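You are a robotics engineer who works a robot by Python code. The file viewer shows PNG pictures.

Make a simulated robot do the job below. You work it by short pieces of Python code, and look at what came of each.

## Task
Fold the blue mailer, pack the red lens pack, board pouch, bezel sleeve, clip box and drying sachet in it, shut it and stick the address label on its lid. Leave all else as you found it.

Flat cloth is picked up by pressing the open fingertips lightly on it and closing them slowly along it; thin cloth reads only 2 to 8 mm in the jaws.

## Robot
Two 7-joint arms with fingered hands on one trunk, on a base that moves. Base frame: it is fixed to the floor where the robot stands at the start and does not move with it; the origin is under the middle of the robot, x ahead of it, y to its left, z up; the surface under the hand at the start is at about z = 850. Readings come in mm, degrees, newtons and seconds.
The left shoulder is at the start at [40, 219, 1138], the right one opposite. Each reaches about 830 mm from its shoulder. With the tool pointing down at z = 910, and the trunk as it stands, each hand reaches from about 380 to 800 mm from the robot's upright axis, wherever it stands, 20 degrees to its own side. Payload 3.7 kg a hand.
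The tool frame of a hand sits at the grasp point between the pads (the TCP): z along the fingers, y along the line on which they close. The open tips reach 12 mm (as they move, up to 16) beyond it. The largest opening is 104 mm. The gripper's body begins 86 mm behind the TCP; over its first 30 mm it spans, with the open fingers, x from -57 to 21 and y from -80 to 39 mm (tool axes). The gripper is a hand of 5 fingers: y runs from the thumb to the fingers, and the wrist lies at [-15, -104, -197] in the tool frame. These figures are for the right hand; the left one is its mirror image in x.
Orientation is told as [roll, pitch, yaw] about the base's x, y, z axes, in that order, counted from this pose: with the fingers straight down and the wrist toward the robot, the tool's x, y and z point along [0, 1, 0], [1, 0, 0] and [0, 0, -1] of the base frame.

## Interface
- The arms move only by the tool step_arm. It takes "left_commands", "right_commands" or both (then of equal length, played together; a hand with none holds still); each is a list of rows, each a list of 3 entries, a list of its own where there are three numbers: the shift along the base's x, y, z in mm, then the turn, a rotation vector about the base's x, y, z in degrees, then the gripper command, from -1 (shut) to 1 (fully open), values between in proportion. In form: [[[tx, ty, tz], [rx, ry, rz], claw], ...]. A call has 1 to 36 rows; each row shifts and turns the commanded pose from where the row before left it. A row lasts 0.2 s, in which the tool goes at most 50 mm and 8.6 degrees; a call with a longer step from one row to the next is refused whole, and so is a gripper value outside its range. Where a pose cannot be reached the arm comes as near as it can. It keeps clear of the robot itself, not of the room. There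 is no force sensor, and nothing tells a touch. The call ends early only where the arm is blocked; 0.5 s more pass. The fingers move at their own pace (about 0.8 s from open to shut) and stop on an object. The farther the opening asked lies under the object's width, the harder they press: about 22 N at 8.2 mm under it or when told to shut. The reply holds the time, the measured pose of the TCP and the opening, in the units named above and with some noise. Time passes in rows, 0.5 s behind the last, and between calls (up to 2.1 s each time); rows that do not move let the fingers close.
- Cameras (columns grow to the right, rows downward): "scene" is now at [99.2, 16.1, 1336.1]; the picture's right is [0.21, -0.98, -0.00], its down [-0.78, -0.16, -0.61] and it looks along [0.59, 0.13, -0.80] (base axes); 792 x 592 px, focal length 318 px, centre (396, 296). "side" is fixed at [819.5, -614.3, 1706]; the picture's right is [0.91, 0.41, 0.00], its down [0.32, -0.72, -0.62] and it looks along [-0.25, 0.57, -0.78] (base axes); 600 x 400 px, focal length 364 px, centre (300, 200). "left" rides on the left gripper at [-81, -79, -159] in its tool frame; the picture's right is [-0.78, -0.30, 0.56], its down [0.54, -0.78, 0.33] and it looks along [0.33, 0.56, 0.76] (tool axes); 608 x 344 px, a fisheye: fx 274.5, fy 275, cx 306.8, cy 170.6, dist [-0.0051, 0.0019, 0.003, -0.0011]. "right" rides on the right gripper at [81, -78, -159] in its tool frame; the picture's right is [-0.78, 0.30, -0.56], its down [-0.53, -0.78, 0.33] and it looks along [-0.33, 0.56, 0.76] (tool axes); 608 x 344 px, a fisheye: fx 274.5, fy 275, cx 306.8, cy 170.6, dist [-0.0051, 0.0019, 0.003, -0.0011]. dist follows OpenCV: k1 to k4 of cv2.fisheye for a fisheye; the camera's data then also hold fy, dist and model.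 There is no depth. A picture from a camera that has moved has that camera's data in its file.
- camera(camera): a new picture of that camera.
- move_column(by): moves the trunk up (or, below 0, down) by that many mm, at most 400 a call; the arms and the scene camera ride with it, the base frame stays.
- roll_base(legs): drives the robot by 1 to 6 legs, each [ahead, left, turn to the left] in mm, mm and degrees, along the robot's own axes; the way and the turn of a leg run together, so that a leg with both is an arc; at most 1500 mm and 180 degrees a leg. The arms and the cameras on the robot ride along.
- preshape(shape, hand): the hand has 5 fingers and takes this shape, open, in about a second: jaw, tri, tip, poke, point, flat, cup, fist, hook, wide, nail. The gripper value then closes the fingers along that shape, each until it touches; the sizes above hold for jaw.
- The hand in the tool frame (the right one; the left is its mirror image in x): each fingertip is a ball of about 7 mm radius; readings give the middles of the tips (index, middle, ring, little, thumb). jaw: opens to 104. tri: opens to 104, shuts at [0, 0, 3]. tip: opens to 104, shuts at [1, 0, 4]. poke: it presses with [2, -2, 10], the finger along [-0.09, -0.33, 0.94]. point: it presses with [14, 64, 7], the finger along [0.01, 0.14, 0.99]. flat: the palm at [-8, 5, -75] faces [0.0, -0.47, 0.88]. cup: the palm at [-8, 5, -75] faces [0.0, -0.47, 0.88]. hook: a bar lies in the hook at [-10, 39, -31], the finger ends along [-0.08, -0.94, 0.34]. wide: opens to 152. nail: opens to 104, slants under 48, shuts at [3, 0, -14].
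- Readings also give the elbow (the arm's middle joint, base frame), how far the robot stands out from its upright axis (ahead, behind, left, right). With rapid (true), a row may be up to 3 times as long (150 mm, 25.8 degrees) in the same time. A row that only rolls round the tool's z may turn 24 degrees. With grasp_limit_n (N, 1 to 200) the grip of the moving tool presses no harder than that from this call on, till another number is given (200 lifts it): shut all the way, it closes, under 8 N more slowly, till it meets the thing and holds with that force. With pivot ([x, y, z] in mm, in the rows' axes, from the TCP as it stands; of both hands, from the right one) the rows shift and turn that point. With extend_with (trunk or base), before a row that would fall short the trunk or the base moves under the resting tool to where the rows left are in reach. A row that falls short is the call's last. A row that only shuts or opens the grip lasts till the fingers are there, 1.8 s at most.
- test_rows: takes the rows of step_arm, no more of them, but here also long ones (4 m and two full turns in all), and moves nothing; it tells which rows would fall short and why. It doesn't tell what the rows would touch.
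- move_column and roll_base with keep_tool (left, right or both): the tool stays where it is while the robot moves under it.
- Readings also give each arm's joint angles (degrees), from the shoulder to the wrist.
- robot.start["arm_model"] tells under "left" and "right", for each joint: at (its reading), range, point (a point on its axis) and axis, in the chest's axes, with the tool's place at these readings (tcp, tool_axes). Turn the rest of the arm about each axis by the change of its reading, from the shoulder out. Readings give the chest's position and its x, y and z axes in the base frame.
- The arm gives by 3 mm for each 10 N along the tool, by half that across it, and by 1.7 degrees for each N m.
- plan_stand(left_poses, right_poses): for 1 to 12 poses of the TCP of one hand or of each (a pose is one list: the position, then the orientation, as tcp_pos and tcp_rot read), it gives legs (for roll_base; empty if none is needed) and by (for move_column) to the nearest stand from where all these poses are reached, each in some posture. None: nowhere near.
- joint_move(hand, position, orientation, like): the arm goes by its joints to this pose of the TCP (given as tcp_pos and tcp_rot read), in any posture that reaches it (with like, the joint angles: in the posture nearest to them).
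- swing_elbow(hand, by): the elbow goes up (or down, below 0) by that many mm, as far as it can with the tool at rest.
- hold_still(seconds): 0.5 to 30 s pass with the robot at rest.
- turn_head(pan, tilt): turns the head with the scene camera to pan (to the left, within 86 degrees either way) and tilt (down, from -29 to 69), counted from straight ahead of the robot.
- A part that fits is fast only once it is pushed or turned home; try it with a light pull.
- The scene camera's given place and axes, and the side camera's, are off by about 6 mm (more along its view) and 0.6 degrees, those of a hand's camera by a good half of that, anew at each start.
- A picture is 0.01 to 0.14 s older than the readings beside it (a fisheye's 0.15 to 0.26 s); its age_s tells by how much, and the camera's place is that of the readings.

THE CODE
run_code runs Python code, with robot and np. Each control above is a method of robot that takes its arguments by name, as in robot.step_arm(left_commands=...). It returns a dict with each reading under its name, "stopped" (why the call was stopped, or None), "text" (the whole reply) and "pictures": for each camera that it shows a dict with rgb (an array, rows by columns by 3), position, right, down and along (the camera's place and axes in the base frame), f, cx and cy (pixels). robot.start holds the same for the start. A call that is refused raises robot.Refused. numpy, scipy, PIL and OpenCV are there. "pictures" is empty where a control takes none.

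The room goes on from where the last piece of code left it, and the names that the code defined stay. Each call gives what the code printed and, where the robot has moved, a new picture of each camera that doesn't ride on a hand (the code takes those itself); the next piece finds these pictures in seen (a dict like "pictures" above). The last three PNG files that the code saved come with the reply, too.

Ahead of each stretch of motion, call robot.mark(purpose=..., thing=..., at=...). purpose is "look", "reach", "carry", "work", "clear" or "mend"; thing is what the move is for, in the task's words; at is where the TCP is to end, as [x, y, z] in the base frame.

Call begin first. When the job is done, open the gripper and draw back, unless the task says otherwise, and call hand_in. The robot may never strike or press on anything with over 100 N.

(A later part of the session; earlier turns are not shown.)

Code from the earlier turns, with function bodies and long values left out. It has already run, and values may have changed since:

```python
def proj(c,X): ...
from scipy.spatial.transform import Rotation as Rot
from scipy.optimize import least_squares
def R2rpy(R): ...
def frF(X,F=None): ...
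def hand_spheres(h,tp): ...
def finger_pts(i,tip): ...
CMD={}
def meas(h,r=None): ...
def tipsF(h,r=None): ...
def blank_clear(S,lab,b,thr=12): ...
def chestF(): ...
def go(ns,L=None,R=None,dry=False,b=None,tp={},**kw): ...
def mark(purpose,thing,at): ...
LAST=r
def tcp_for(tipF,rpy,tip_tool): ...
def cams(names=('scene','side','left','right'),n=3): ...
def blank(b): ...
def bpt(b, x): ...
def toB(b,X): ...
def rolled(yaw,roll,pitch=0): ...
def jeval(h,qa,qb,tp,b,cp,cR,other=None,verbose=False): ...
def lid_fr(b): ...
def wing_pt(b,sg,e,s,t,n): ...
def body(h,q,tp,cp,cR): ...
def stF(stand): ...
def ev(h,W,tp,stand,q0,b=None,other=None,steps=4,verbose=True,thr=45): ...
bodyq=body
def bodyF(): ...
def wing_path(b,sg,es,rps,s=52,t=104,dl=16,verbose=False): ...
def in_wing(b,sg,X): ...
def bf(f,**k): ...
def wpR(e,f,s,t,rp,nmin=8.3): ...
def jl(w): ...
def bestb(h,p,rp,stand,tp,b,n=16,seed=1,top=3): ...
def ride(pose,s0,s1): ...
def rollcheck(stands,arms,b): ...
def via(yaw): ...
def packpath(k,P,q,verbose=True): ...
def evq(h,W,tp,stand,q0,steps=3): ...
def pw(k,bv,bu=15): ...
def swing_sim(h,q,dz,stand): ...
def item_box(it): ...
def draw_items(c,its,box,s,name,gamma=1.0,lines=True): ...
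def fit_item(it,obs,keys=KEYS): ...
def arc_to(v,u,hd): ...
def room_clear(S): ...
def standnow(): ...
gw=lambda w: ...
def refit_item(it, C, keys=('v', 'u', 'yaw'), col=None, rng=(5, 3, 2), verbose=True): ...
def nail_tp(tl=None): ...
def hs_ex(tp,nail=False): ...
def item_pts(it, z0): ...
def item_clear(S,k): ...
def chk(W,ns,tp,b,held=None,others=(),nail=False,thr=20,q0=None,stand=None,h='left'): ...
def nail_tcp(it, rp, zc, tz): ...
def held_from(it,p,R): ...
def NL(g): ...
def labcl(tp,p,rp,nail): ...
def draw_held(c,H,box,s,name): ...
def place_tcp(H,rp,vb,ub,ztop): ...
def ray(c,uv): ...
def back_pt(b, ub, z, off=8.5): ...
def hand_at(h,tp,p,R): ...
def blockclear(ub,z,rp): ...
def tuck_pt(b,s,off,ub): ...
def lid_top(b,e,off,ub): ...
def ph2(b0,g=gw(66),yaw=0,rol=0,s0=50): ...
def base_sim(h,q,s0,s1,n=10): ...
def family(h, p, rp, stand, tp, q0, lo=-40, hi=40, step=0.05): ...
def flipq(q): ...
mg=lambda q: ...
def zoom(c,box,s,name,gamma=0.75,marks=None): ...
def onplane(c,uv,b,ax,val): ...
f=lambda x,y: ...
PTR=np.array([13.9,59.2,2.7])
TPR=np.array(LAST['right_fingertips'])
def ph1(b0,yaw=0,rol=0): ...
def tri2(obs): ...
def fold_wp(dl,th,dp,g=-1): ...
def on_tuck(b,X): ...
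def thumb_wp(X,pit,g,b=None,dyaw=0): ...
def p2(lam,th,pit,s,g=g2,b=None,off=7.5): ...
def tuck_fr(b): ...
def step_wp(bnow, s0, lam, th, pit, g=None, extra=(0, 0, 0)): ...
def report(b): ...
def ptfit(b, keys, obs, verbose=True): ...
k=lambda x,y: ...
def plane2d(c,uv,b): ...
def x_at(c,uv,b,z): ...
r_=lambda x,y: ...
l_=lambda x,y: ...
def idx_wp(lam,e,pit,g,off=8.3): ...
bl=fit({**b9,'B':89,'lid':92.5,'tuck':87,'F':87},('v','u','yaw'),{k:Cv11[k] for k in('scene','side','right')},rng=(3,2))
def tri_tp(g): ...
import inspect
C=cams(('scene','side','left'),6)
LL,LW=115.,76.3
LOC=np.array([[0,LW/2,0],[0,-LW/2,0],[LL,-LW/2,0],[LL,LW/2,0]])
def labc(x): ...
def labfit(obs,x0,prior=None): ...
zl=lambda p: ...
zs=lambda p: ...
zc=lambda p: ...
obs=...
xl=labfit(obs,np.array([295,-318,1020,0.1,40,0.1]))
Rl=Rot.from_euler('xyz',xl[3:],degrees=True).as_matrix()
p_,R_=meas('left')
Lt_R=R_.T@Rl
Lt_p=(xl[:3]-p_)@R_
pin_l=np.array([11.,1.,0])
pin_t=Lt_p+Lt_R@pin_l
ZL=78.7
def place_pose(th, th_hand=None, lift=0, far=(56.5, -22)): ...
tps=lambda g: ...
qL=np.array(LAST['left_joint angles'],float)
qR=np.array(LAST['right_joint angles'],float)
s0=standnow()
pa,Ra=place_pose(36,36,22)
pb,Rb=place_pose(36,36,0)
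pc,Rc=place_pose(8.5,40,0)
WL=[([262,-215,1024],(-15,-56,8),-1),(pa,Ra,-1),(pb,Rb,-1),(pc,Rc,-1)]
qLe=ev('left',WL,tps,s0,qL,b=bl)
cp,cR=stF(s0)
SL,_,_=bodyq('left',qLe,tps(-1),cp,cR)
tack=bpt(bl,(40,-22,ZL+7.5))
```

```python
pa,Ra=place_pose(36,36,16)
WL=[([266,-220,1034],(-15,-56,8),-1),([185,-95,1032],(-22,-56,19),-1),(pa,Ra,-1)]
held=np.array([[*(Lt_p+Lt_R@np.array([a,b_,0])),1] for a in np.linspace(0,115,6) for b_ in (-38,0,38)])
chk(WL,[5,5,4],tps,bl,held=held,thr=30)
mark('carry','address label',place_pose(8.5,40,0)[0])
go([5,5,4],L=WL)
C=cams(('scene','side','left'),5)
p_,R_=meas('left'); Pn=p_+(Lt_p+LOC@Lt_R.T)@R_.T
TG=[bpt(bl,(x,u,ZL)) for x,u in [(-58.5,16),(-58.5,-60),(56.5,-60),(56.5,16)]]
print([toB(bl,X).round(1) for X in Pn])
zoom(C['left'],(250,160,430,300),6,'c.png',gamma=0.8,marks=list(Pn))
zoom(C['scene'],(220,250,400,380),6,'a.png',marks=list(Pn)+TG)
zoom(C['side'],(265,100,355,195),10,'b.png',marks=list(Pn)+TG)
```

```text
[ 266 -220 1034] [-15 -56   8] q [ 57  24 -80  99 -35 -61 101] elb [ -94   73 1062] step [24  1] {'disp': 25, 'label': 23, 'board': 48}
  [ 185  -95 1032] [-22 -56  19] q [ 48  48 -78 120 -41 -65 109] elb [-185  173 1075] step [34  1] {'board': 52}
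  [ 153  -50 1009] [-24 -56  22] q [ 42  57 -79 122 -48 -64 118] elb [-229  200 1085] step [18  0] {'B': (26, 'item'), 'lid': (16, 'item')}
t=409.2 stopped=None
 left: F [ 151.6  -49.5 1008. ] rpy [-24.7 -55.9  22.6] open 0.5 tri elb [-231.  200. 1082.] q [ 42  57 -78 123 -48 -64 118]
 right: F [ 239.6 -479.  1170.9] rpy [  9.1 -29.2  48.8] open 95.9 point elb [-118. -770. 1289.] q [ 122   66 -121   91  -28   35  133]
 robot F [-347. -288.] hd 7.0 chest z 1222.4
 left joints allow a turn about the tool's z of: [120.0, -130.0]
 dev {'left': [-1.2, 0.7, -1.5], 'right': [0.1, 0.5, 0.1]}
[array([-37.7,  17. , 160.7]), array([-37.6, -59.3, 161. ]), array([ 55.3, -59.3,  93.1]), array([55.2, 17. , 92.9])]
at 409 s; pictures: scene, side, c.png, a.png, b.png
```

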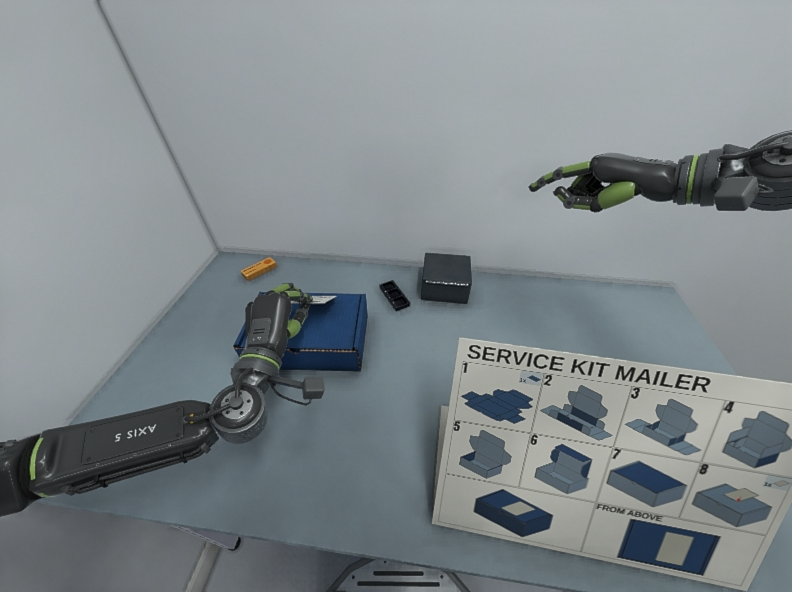

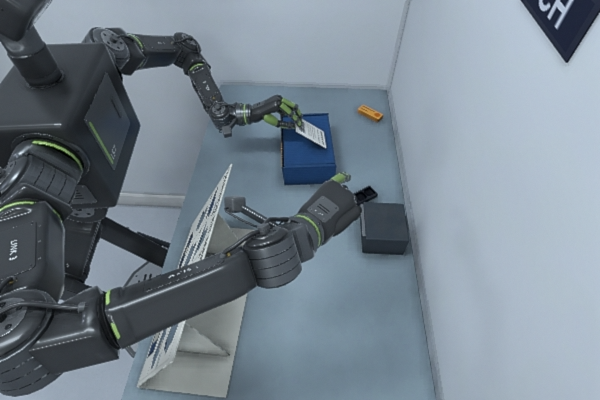

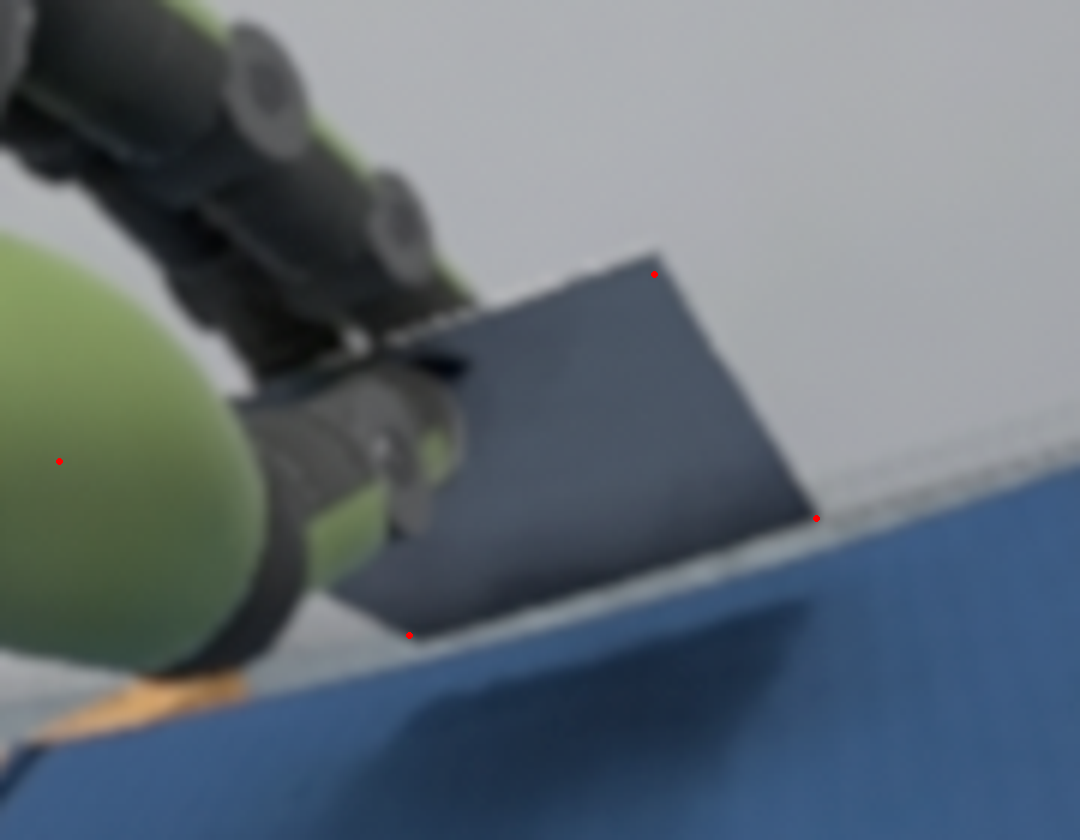

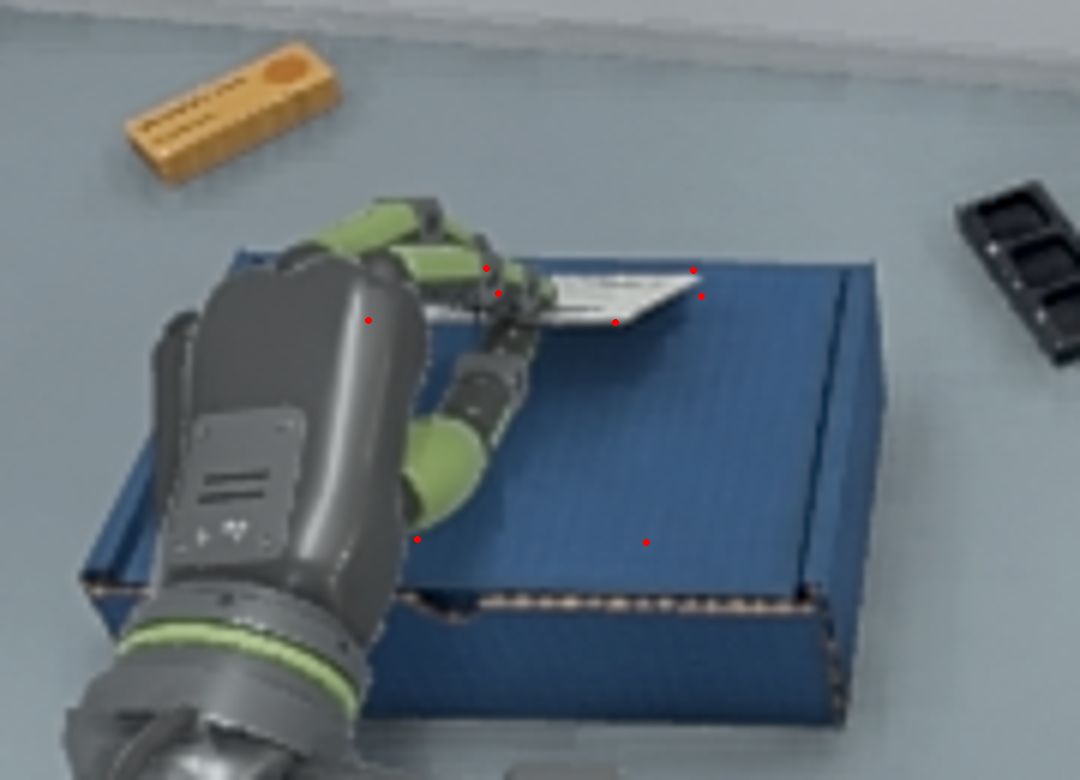

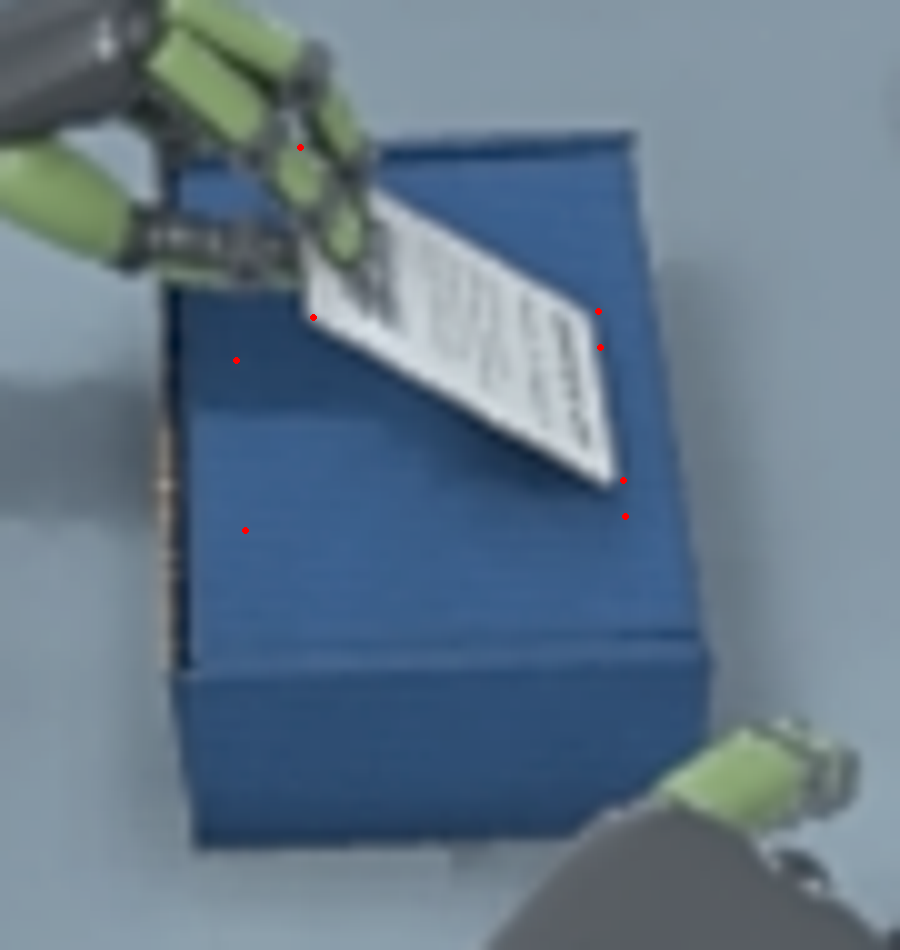

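```python
fr=(59.5,-22)
WL=[(*place_pose(36,36,2,fr),-1),(*place_pose(28,37,0.5,fr),-1),(*place_pose(19,38.5,0.5,fr),-1),(*place_pose(10,40,0.5,fr),-1)]
chk(WL,[2,2,2,3],tps,bl,thr=20)
mark('carry','address label',WL[-1][0])
go([2,2,2,3],L=WL)
C=cams(('scene','side','left'),5)
zoom(C['left'],(250,140,430,280),6,'c.png',gamma=0.8,marks=TG)
zoom(C['scene'],(220,270,400,400),6,'a.png',marks=TG)
zoom(C['side'],(255,100,345,195),10,'b.png',marks=TG)
print([toB(bl,X).round(1) for X in tipsF('left')])
```

```text
[156 -50 995] [-24 -56  22] q [ 41  55 -79 119 -51 -64 120] elb [-229  196 1078] step [7 0] {}
  [148 -51 982] [-24 -55  22] q [ 40  55 -80 119 -52 -64 120] elb [-232  195 1075] step [8 0] {}
  [142 -51 967] [-23 -54  21] q [ 39  55 -80 119 -52 -64 121] elb [-235  195 1072] step [8 1] {}
  [138 -52 951] [-23 -52  21] q [ 38  55 -81 118 -52 -64 122] elb [-237  193 1068] step [6 0] {'F': (8, 'f4'), 'lid': (10, 'f4'), 'tuck': (15, 'f4')}
t=411.3 stopped=None
 left: F [136.7 -50.6 951.5] rpy [-22.7 -52.7  21. ] open 0.0 tri elb [-239.  193. 1068.] q [ 38  55 -81 118 -53 -65 122]
 right: F [ 239.3 -479.1 1171.1] rpy [  9.  -29.3  48.6] open 95.9 point elb [-116. -766. 1290.] q [ 122   66 -121   91  -28   35  133]
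 robot F [-347. -288.] hd 7.0 chest z 1222.6
 left joints allow a turn about the tool's z of: [120.0, -130.0]
 dev {'left': [-1.1, 1.3, 0.5], 'right': [-0.2, 0.4, 0.3]}
[array([-42. , -27.9, 101.6]), array([-38.3, -10. , 101.2]), array([-100.1,   15.6,  128. ]), array([-103. ,   28.7,  126.2]), array([-48.7, -20.2,  90.8])]
at 411 s; pictures: scene, side, c.png, a.png, b.png
```

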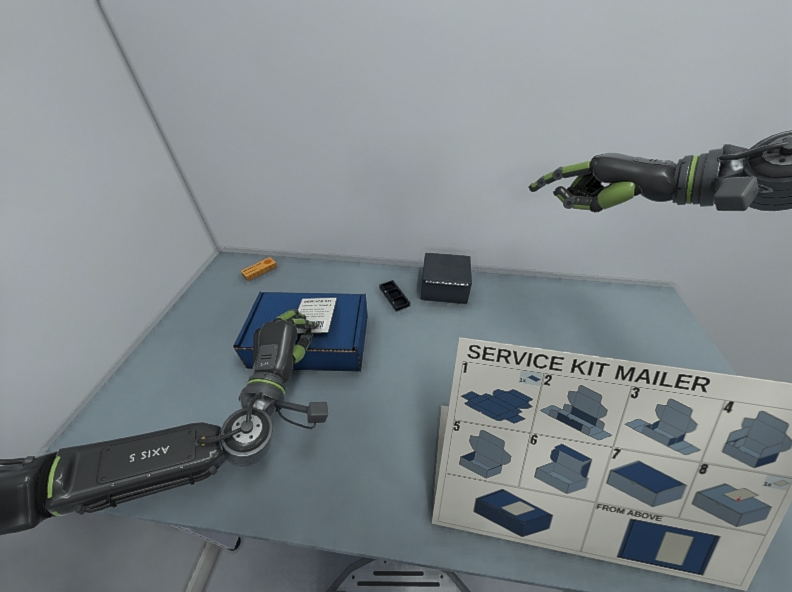

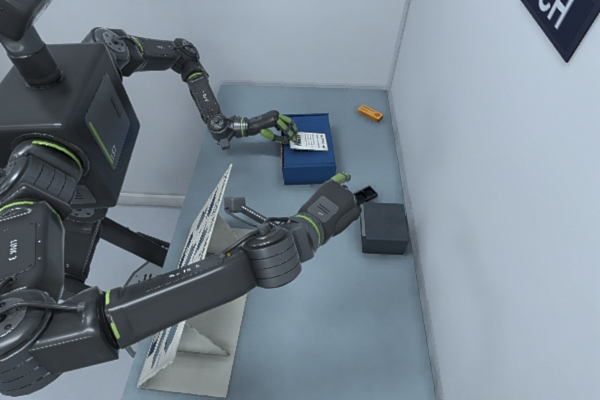

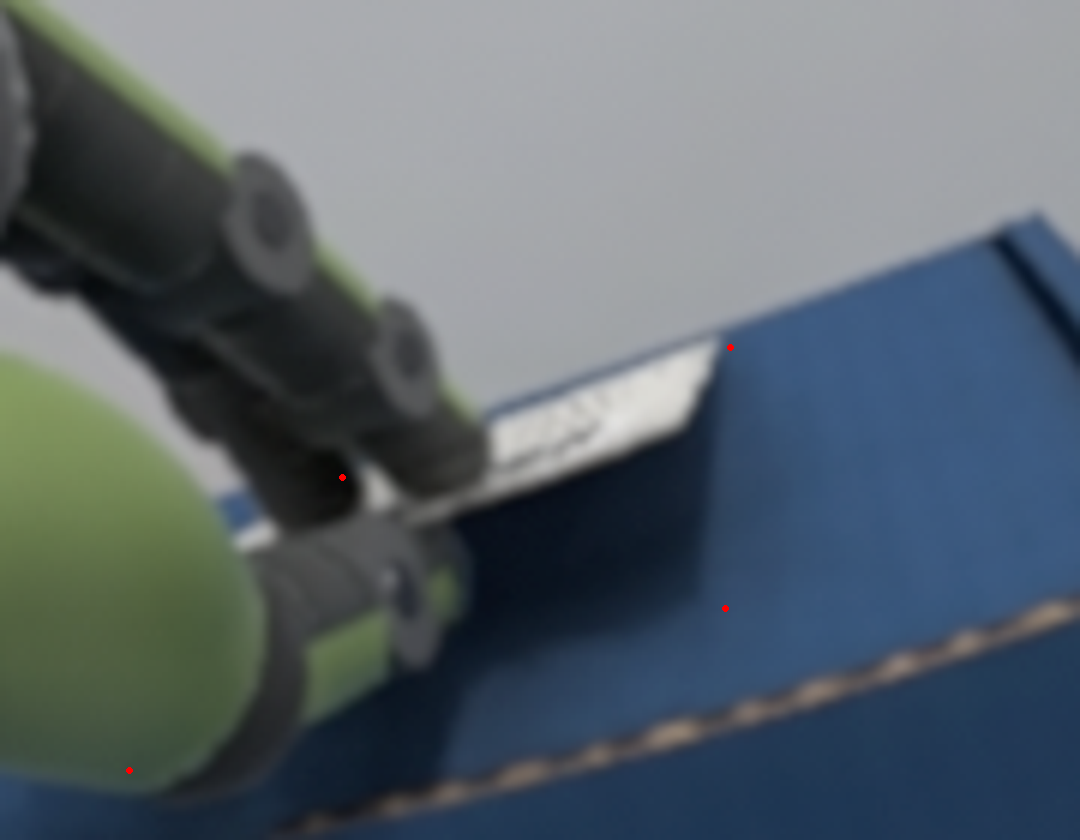

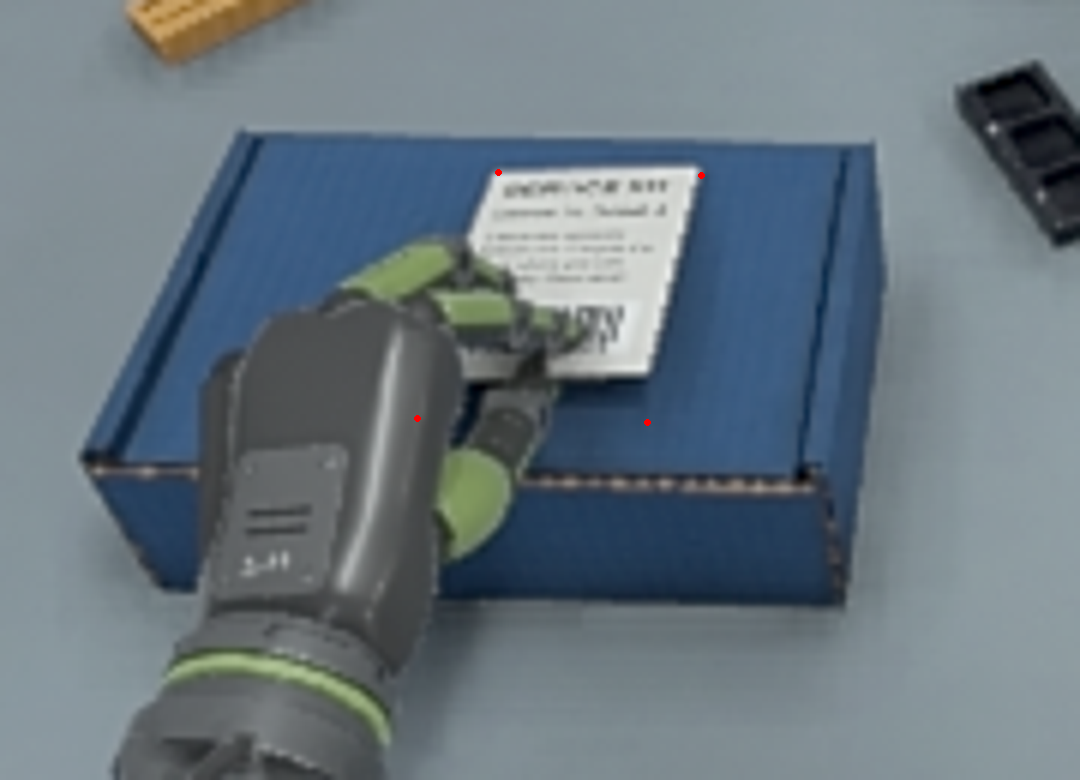

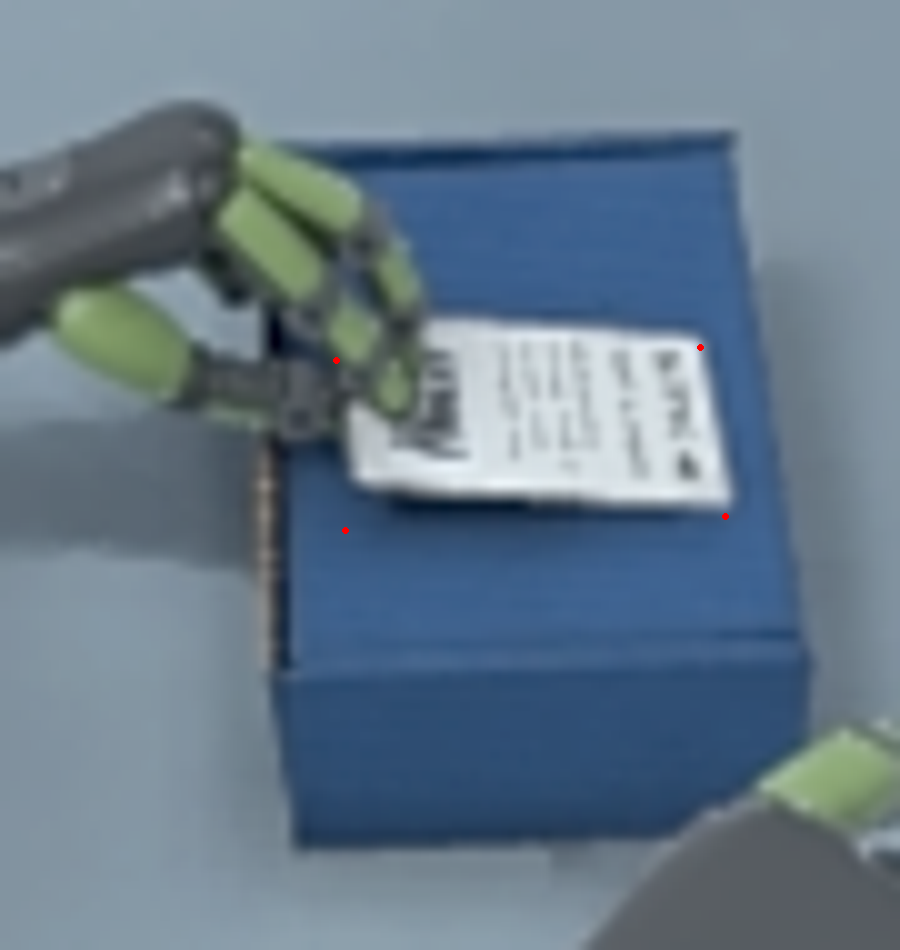

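```python
qL=np.array(LAST['left_joint angles'],float); qR=np.array(LAST['right_joint angles'],float); s0=standnow()
cp,cR=stF(s0); SL,_,_=bodyq('left',qL,tps(-1),cp,cR)
print(LAST['right_fingertips'])
tack=bpt(bl,(44,-22,86.5)); mid=bpt(bl,(2,-22,84))
for rp in [(25,0,55),(25,4,50),(20,3,50),(20,5,42),(25,8,45),(15,5,45)]:
    print(rp)
    W=[([250,-280,1125],(np.array(rp)+[9,-29,49])/2,1),(tcp_for(tack+[0,-20,60],rp,PTR),rp,1),(tcp_for(tack,rp,PTR),rp,1),(tcp_for(mid,rp,PTR),rp,1)]
    ev('right',W,TPR,s0,qR,b=None,other=SL)
```

```text
[[14.0, 61.8, 0.5], [-10.3, -7.1, -58.1], [-24.7, -10.8, -61.2], [-36.9, -9.6, -67.4], [16.5, 30.9, -27.0]]
(25, 0, 55)
  [ 250 -280 1125] [ 17 -14  52] q [ 115   32 -123   77  -24   33  150] elb [  -6 -624 1332]  {}
  [ 203 -120  995] [25  0 55] q [ 100    2 -127   55  -17   37  157] elb [  32 -461 1269]  {}
  [ 203 -100  935] [25  0 55] q [  91   -3 -125   46  -20   36  154] elb [  31 -435 1217]  {'board': 36}
  [ 162 -105  932] [25  0 55] q [  97    1 -130   63  -19   25  157] elb [  34 -456 1247]  {'board': 45, 'other': 23}
(25, 4, 50)
  [ 250 -280 1125] [ 17 -12  50] q [ 117   30 -126   78  -25   32  154] elb [  -8 -618 1343]  {}
  [ 199 -118  999] [25  4 50] q [ 105   -2 -135   57  -11   35  162] elb [  25 -444 1293]  {}
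  [199 -98 939] [25  4 50] q [  96   -6 -134   49  -14   33  161] elb [  27 -422 1241]  {'board': 62}
  [ 157 -103  936] [25  4 50] q [ 102   -3 -137   65  -12   23  163] elb [  28 -437 1273]  {'board': 66, 'other': 22}
(20, 3, 50)
  [ 250 -280 1125] [ 15 -13  50] q [ 119   30 -128   80  -27   29  155] elb [ -11 -617 1351]  {}
  [ 199 -118  999] [20  3 50] q [ 108   -3 -138   61  -12   30  164] elb [  20 -438 1310]  {}
  [199 -98 939] [20  3 50] q [  99   -7 -138   53  -15   28  163] elb [  24 -416 1259]  {}
  [ 157 -103  936] [20  3 50] q [ 105   -5 -140   68  -13   18  165] elb [  21 -425 1291]  {'other': 19, 'board': 69}
(20, 5, 42)
  [ 250 -280 1125] [ 15 -12  46] q [ 123   28 -133   82  -25   25  159] elb [ -17 -609 1368]  {}
  [ 192 -114 1001] [20  5 42] q [ 114   -8 -147   66   -2   24  169] elb [   4 -416 1338]  {}
  [192 -94 941] [20  5 42] q [ 105  -11 -147   59   -5   22  170] elb [  13 -396 1288]  {}
  [150 -98 938] [20  5 42] q [ 110  -10 -147   73   -5   13  172] elb [   7 -400 1316]  {'other': 16}
(25, 8, 45)
  [ 250 -280 1125] [ 17 -10  47] q [ 120   28 -130   78  -24   31  158] elb [ -11 -610 1356]  {}
  [ 194 -116 1003] [25  8 45] q [ 109   -6 -142   58   -4   35  168] elb [  16 -425 1313]  {}
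  [194 -96 943] [25  8 45] q [ 100   -9 -142   50   -7   33  167] elb [  20 -404 1261]  {}
  [ 152 -100  940] [25  8 45] q [ 106   -7 -143   66   -5   22  168] elb [  18 -415 1294]  {'other': 21}
(15, 5, 45)
  [ 250 -280 1125] [ 12 -12  47] q [ 124   28 -133   83  -27   25  159] elb [ -18 -607 1372]  {}
  [ 194 -116 1002] [15  5 45] q [ 115   -9 -147   65   -7   26  170] elb [   0 -407 1341]  {}
  [194 -96 942] [15  5 45] q [ 106  -13 -147   58  -12   23  172] elb [  10 -389 1290]  {}
  [ 153 -100  940] [15  5 45] q [ 112  -13 -147   72   -8   14  172] elb [   0 -388 1323] ERR16 {'other': 7}
at 411 s; pictures: none, as the robot has not moved
```

```python
rpT=(24,3,51); PT2=np.array([14,60.3,1.8])
tk=lambda x,z,u=-22: tcp_for(bpt(bl,(x,u,z)),rpT,PT2)
WR=[([250,-280,1125],(17,-12,50),1),(tk(45,140,-36),rpT,1),(tk(44,95),rpT,1),(tk(44,87.5),rpT,1)]
chk(WR,[7,7,3,3],TPR,bl,thr=25,h='right')
mark('reach','address label',WR[-1][0])
go([7,7,3,3],R=WR)
print([toB(bl,X).round(1) for X in tipsF('right')[:1]], LAST['right_fingertips'][0])
C=cams(('scene','side','left','right'),5)
T=[tipsF('right')[0]]
zoom(C['left'],(250,120,450,280),5.5,'c.png',gamma=0.8,marks=TG+T)
zoom(C['scene'],(220,250,400,380),6,'a.png',marks=TG+T)
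zoom(C['right'],(0,0,608,344),2,'b.png',marks=TG+T)
```

```text
[ 250 -280 1125] [ 17 -12  50] q [ 118   30 -126   77  -24   33  153] elb [  -8 -616 1344] step [31  3] {}
  [ 201 -113  991] [24  3 51] q [ 104   -2 -134   55  -12   34  161] elb [  26 -441 1284] step [37  2] {}
  [ 199 -100  946] [24  3 51] q [  97   -5 -134   50  -15   33  160] elb [  28 -426 1248] step [19  0] {'lid': (10, 'f0')}
  [ 199 -100  938] [24  3 51] q [  96   -5 -133   50  -15   32  160] elb [  28 -425 1242] step [4 0] {'lid': (2, 'f0'), 'B': (24, 'f3')}
t=416.3 stopped=None
 left: F [137.4 -51.7 951.7] rpy [-22.8 -52.7  21. ] open 0.8 tri elb [-237.  191. 1071.] q [ 37  55 -81 118 -54 -65 122]
 right: F [197.4 -98.4 938.5] rpy [24.2  3.  51.2] open 95.9 point elb [  32. -442. 1229.] q [  92   -1 -123   51  -34   34  169]
 robot F [-347. -288.] hd 7.0 chest z 1225.6
 right joints allow a turn about the tool's z of: [0.0, -30.0]
 dev {'left': [-0.3, 0.1, 0.7], 'right': [-1.2, 1.2, 0.4]}
[array([ 46. , -18.9,  89.3])] [13.6, 63.7, -0.1]
at 416 s; pictures: scene, side, c.png, a.png, b.png
```

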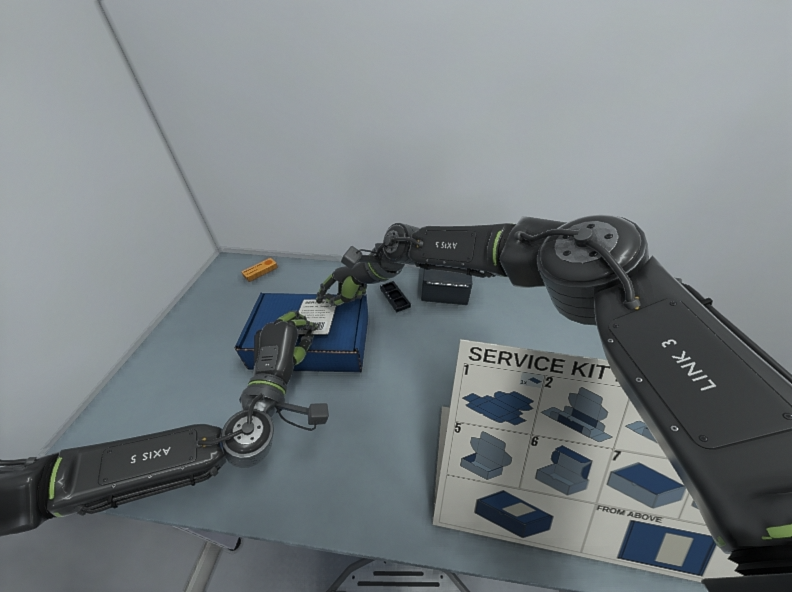

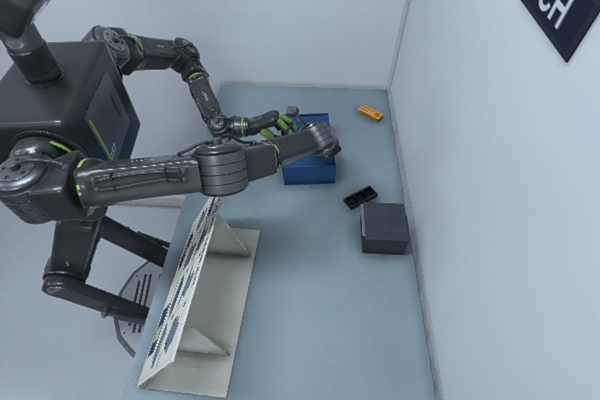

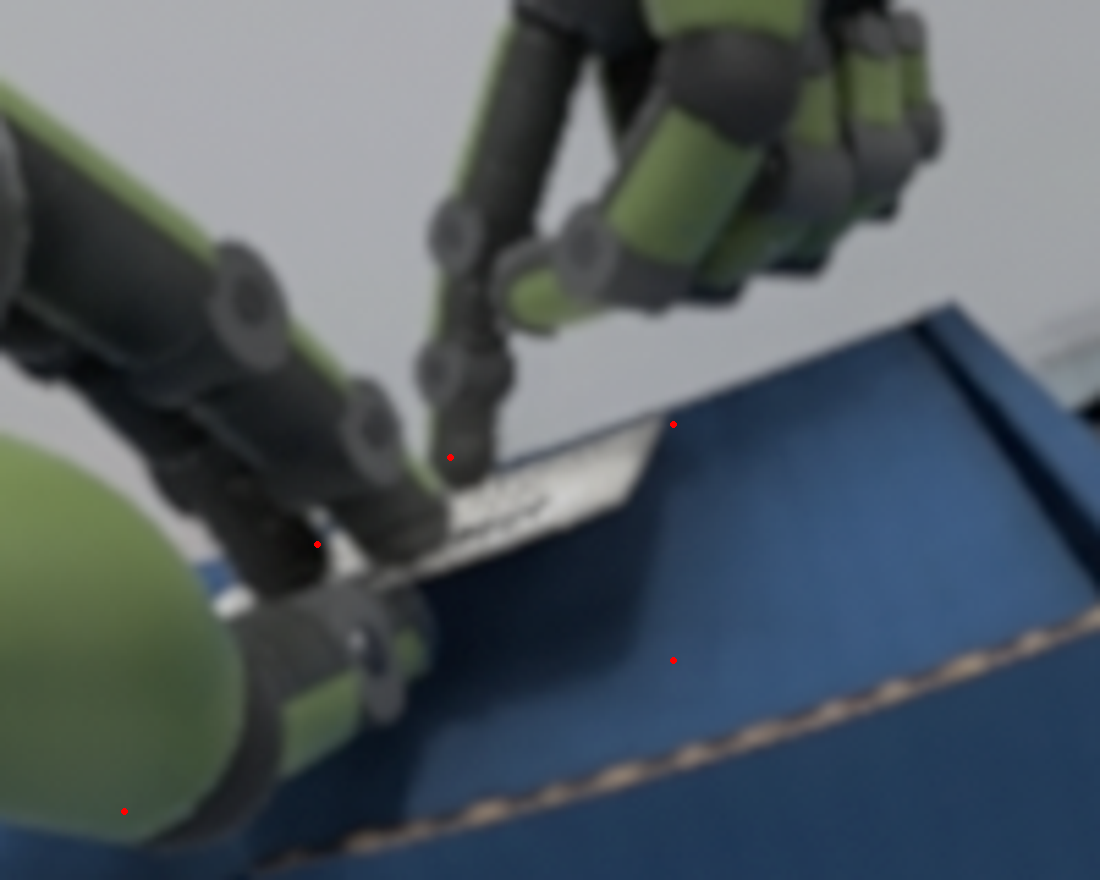

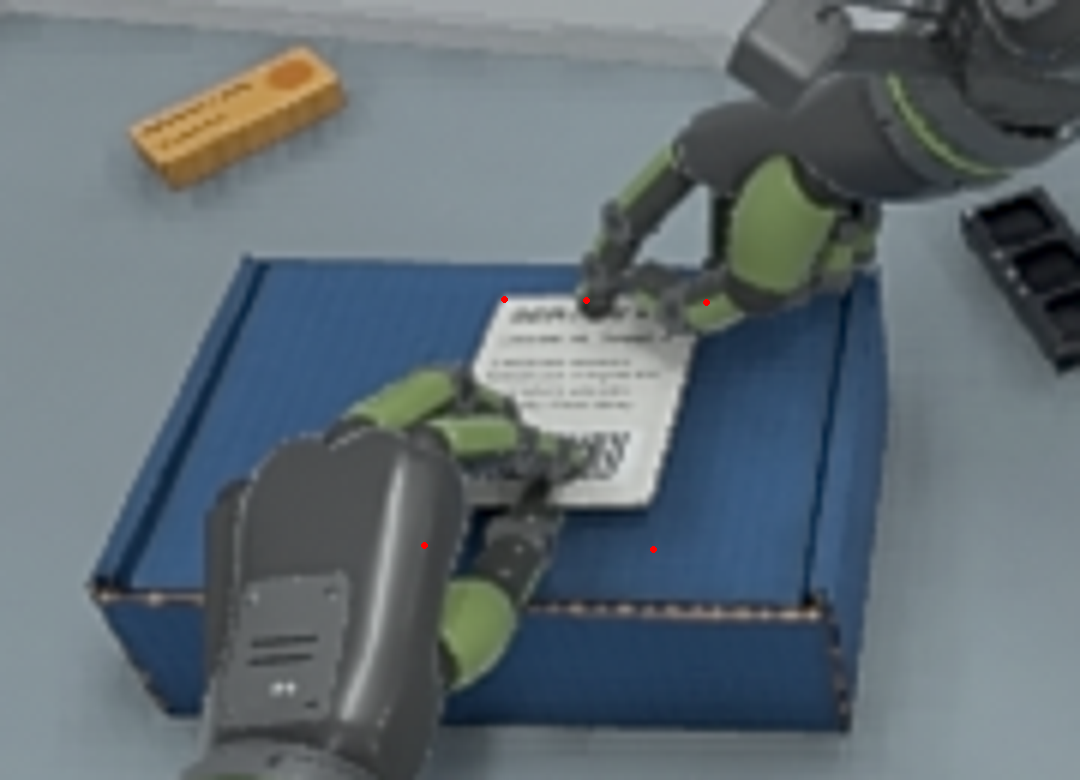

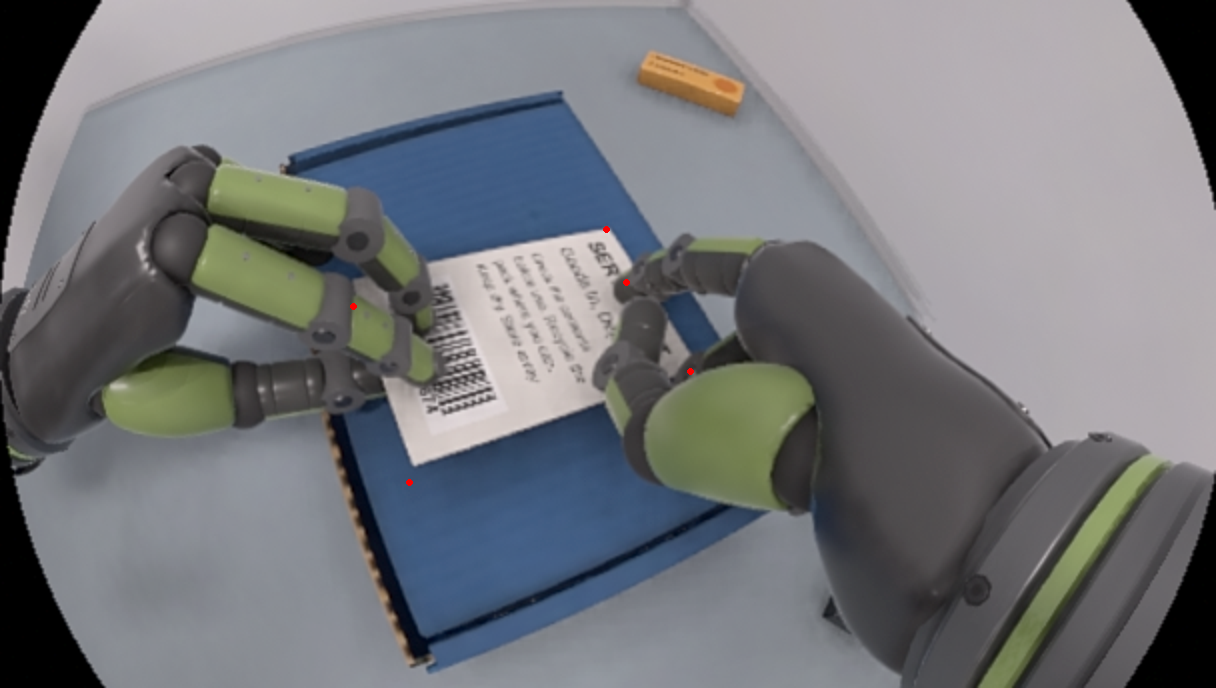

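```python
qR=np.array(LAST['right_joint angles'],float); cp,cR=chestF(); S_,_,_=bodyq('right',qR,TPR,cp,cR); print(room_clear(S_))
xb=bpt(bl,(1,0,0))-bpt(bl,(0,0,0))
pL0,RL0=CMD['left']
WL=[(pL0,RL0,-1),(pL0-3*xb+[0,0,3],RL0,-0.76),(pL0-24*xb+[0,0,4],RL0,-0.74),(pL0-45*xb+[0,6,22],(-21,-49,20),-0.6)]
WR=[(tk(44,84.5),rpT,1),(tk(44,84),rpT,1),(tk(44,82.5),rpT,1),(tk(44,81.5),rpT,1)]
chk(WL,[2,3,4,3],tps,bl,thr=15)
mark('work','address label',WR[-1][0])
go([2,3,4,3],L=WL,R=WR)
print([toB(bl,X).round(1) for X in tipsF('right')[:1]], LAST['right_fingertips'][0])
C=cams(('scene','side','left','right'),5)
T=[tipsF('right')[0]]
zoom(C['left'],(230,120,450,300),5,'c.png',gamma=0.8,marks=TG+T)
zoom(C['scene'],(220,250,400,380),6,'a.png',marks=TG+T)
zoom(C['right'],(100,30,420,344),3.2,'b.png',marks=TG+T)
```

```text
{'Lwall': np.float64(408.52302526677073), 'Bwall': np.float64(208.0690952745632), 'board': np.float64(47.223276244975196), 'table': np.float64(81.98046365221569), 'disp': np.float64(151.63423983671248), 'label': np.float64(150.4977555350004)}
  [138 -52 951] [-23 -52  21] q [ 37  55 -81 118 -53 -64 122] elb [-236  194 1068] step [0 0] {'F': (8, 'f4'), 'lid': (10, 'f4'), 'tuck': (15, 'f4')}
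  [135 -52 954] [-23 -52  21] q [ 37  55 -81 119 -52 -65 121] elb [-237  195 1070] step [2 0] {'F': (7, 'f4'), 'lid': (8, 'f4'), 'tuck': (13, 'f4')}
  [114 -54 955] [-23 -52  21] q [ 36  57 -82 122 -54 -67 121] elb [-247  199 1071] step [6 0] {'F': (6, 'f4'), 'lid': (9, 'f4'), 'tuck': (12, 'f4')}
  [ 93 -51 973] [-21 -49  20] q [ 36  61 -81 130 -48 -69 116] elb [-258  211 1088] step [11  1] {'F': (7, 'f4')}
t=419.7 stopped=None
 left: F [ 93.1 -49.6 972.1] rpy [-21.3 -48.8  20.1] open 20.6 tri elb [-258.  212. 1088.] q [ 37  61 -82 131 -47 -70 116]
 right: F [199.5 -98.1 933.6] rpy [24.1  2.5 51.1] open 0.0 point elb [  34. -445. 1220.] q [  92   -1 -122   51  -34   33  168]
 robot F [-347. -288.] hd 7.0 chest z 1221.6
 left joints allow a turn about the tool's z of: [310.0, -110.0]
 right joints allow a turn about the tool's z of: [0.0, -30.0]
 dev {'left': [0.2, 0.9, -0.9], 'right': [0.8, 1.4, 1.5]}
[array([ 48.1, -19. ,  85. ])] [13.6, 63.7, -0.1]
at 420 s; pictures: scene, side, c.png, a.png, b.png
```

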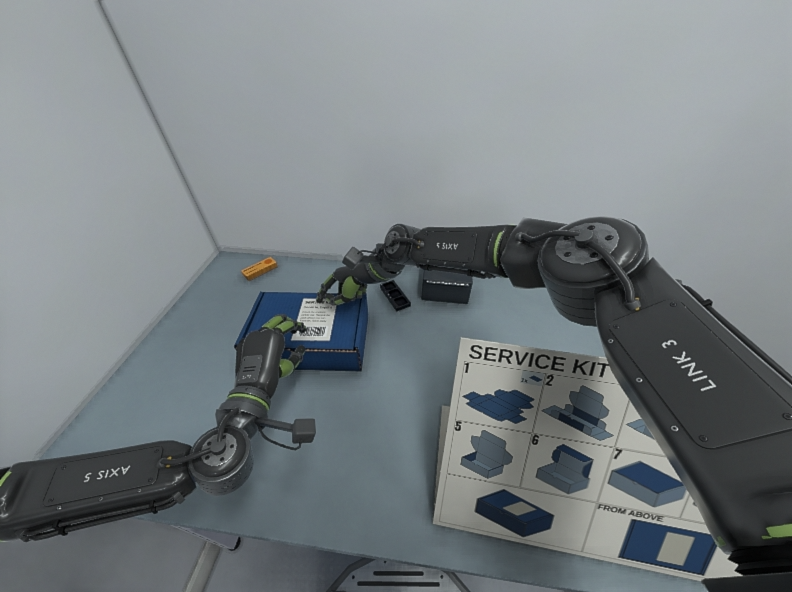

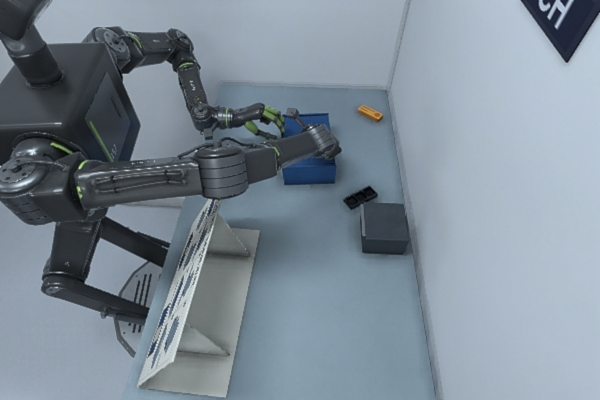

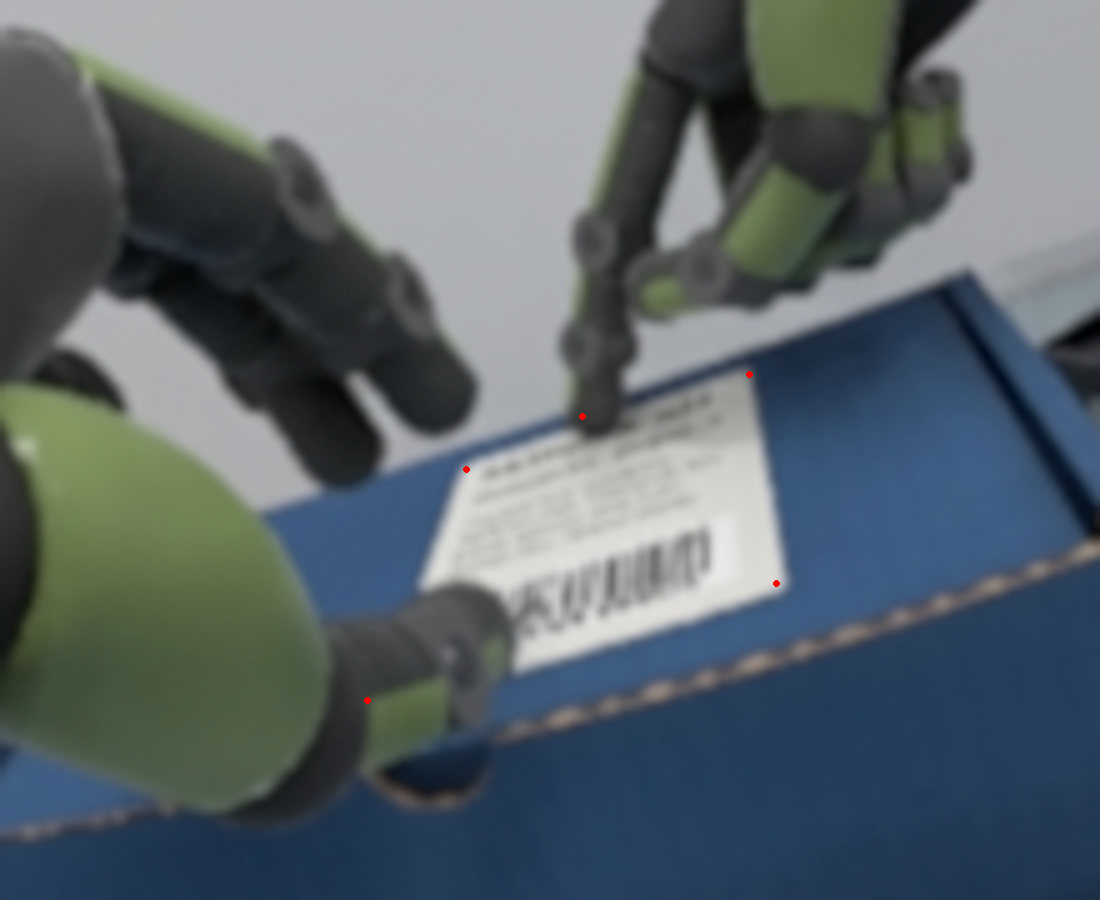

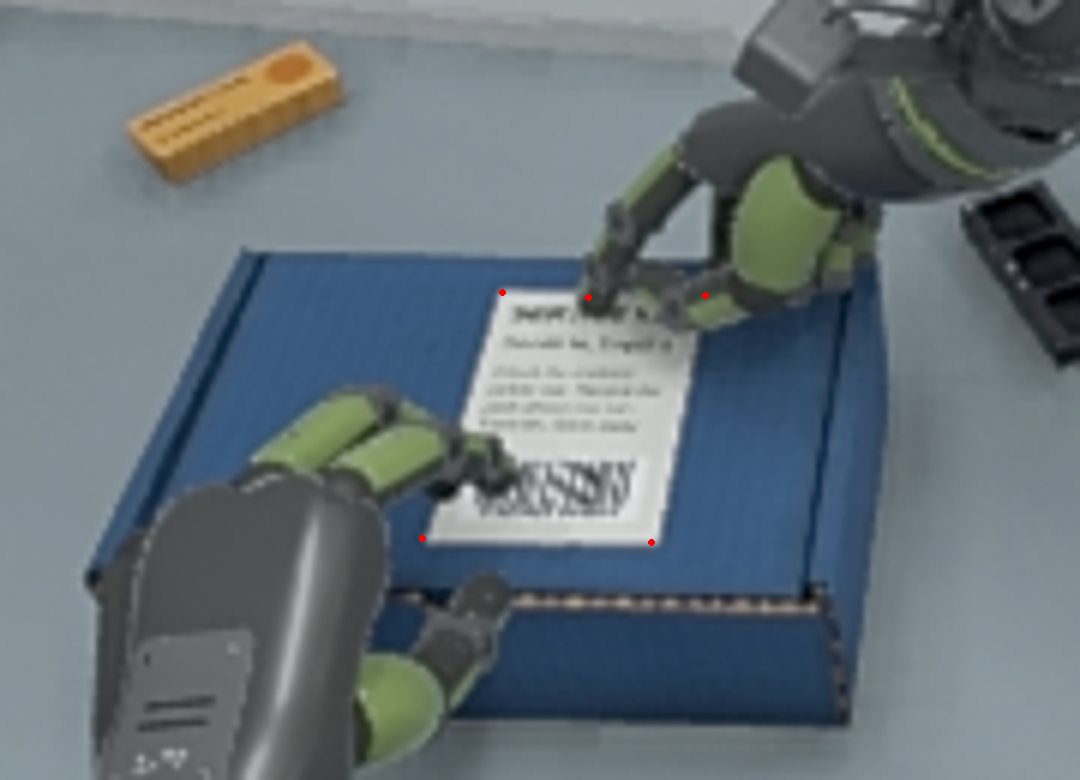

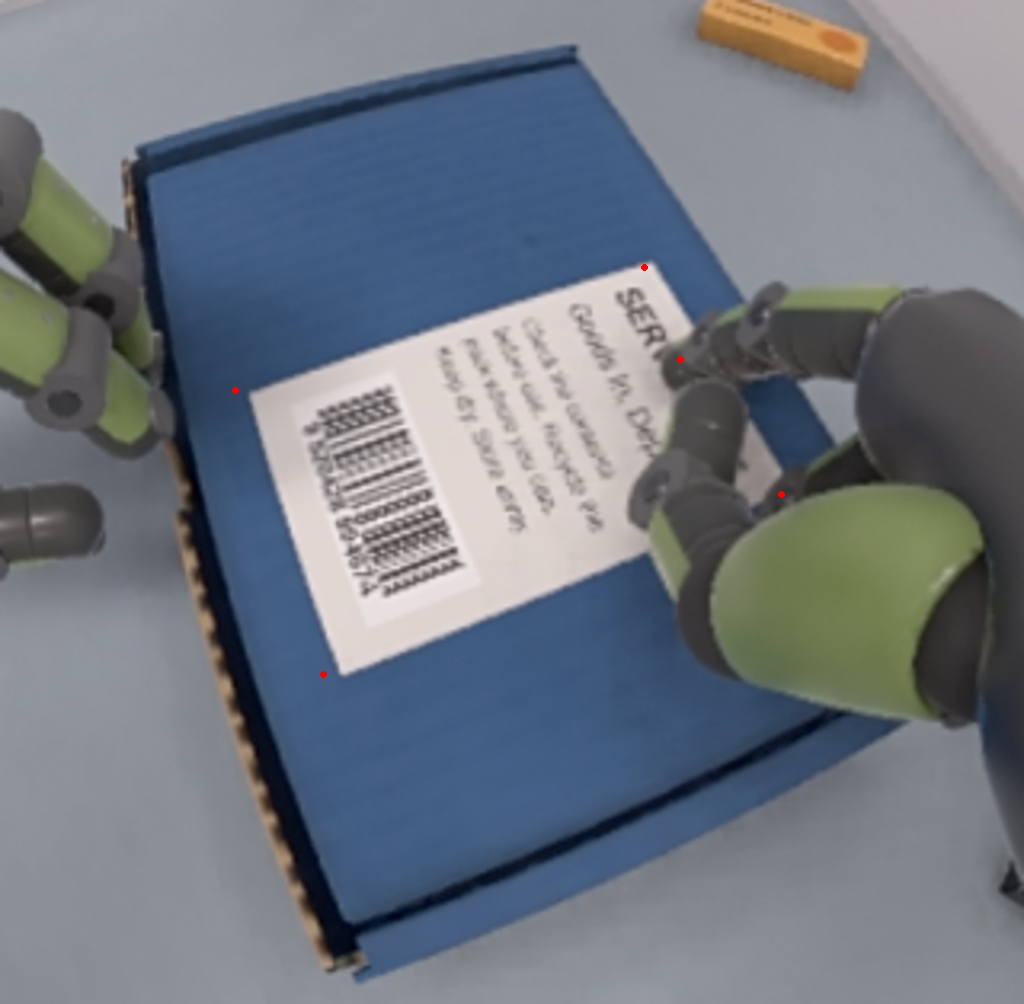

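```python
Pb=blank(bl)
for k in ('lid','tuck','wL','wR','F','sR','iR'):
    if k in Pb: print(k,[toB(bl,X).round().tolist() for X in Pb[k]])
print(LAST['text'])
```

```text
lid [[78.0, -109.0, 77.0], [-70.0, -109.0, 73.0], [-70.0, 109.0, 73.0], [78.0, 109.0, 77.0]]
tuck [[-72.0, -104.0, 71.0], [-74.0, -104.0, 17.0], [-74.0, -99.0, 4.0], [-74.0, -86.0, -1.0], [-74.0, 86.0, -1.0], [-74.0, 99.0, 4.0], [-74.0, 104.0, 17.0], [-72.0, 104.0, 71.0]]
wL [[75.0, 109.0, 77.0], [72.0, 110.0, 62.0], [63.0, 112.0, 47.0], [44.0, 114.0, 26.0], [16.0, 116.0, 7.0], [-38.0, 116.0, 5.0], [-63.0, 109.0, 73.0]]
wR [[75.0, -109.0, 77.0], [72.0, -110.0, 62.0], [63.0, -111.0, 47.0], [44.0, -112.0, 26.0], [16.0, -114.0, 7.0], [-38.0, -114.0, 5.0], [-63.0, -109.0, 73.0]]
F [[-81.0, -117.0, 77.0], [-76.0, -117.0, 0.0], [-76.0, 117.0, 0.0], [-81.0, 117.0, 77.0]]
sR [[-74.0, -120.0, 79.0], [74.0, -120.0, 79.0], [74.0, -113.0, 79.0], [-74.0, -113.0, 79.0]]
iR [[-74.0, -113.0, 79.0], [74.0, -113.0, 79.0], [71.0, -113.0, 4.0], [-71.0, -113.0, 4.0]]
clock: 419.7
left_tcp_pos: [418.0, 125.9, 972.1]
left_tcp_rot: [-21.3, -48.8, 41.4]
left_opening: 20.6
left_shape: tri
left_fingertips: [[-9.3, 17.1, 4.3], [9.1, 18.2, 3.6], [24.9, -7.6, -55.5], [35.6, -8.0, -62.3], [0.2, -18.4, 3.2]]
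left_joint angles: [37.3, 61.0, -82.3, 130.7, -47.1, -69.5, 115.9]
left_elbow: [-4.0, 242.5, 1087.7]
right_tcp_pos: [534.7, 119.3, 933.6]
right_tcp_rot: [24.1, 2.5, 72.4]
right_opening: 0.0
right_shape: point
right_fingertips: [[13.6, 63.7, -0.1], [-10.3, -7.1, -58.1], [-24.7, -10.8, -61.2], [-36.9, -9.6, -67.4], [16.5, 30.9, -27.0]]
right_joint angles: [91.9, -1.0, -122.3, 51.2, -33.6, 33.4, 168.5]
right_elbow: [506.6, -264.3, 1220.1]
left joints allow a turn about the tool's z of: [310.0, -110.0]
right joints allow a turn about the tool's z of: [0.0, -30.0]
trunk travel left (down, up): [-459.0, 12.0]
robot x, y, heading: [95.0, -256.2, 28.3]
stands out: [644.0, 299.0, 552.0, 281.0]
chest position: [99.7, -254.0, 1221.6]
chest axes: [[0.8821, 0.471, -0.0019], [-0.471, 0.8821, -0.0013], [0.0011, 0.0021, 1.0]]
head pan, tilt: [0.0, 45.0]
at 420 s; pictures: none, as the robot has not moved
```

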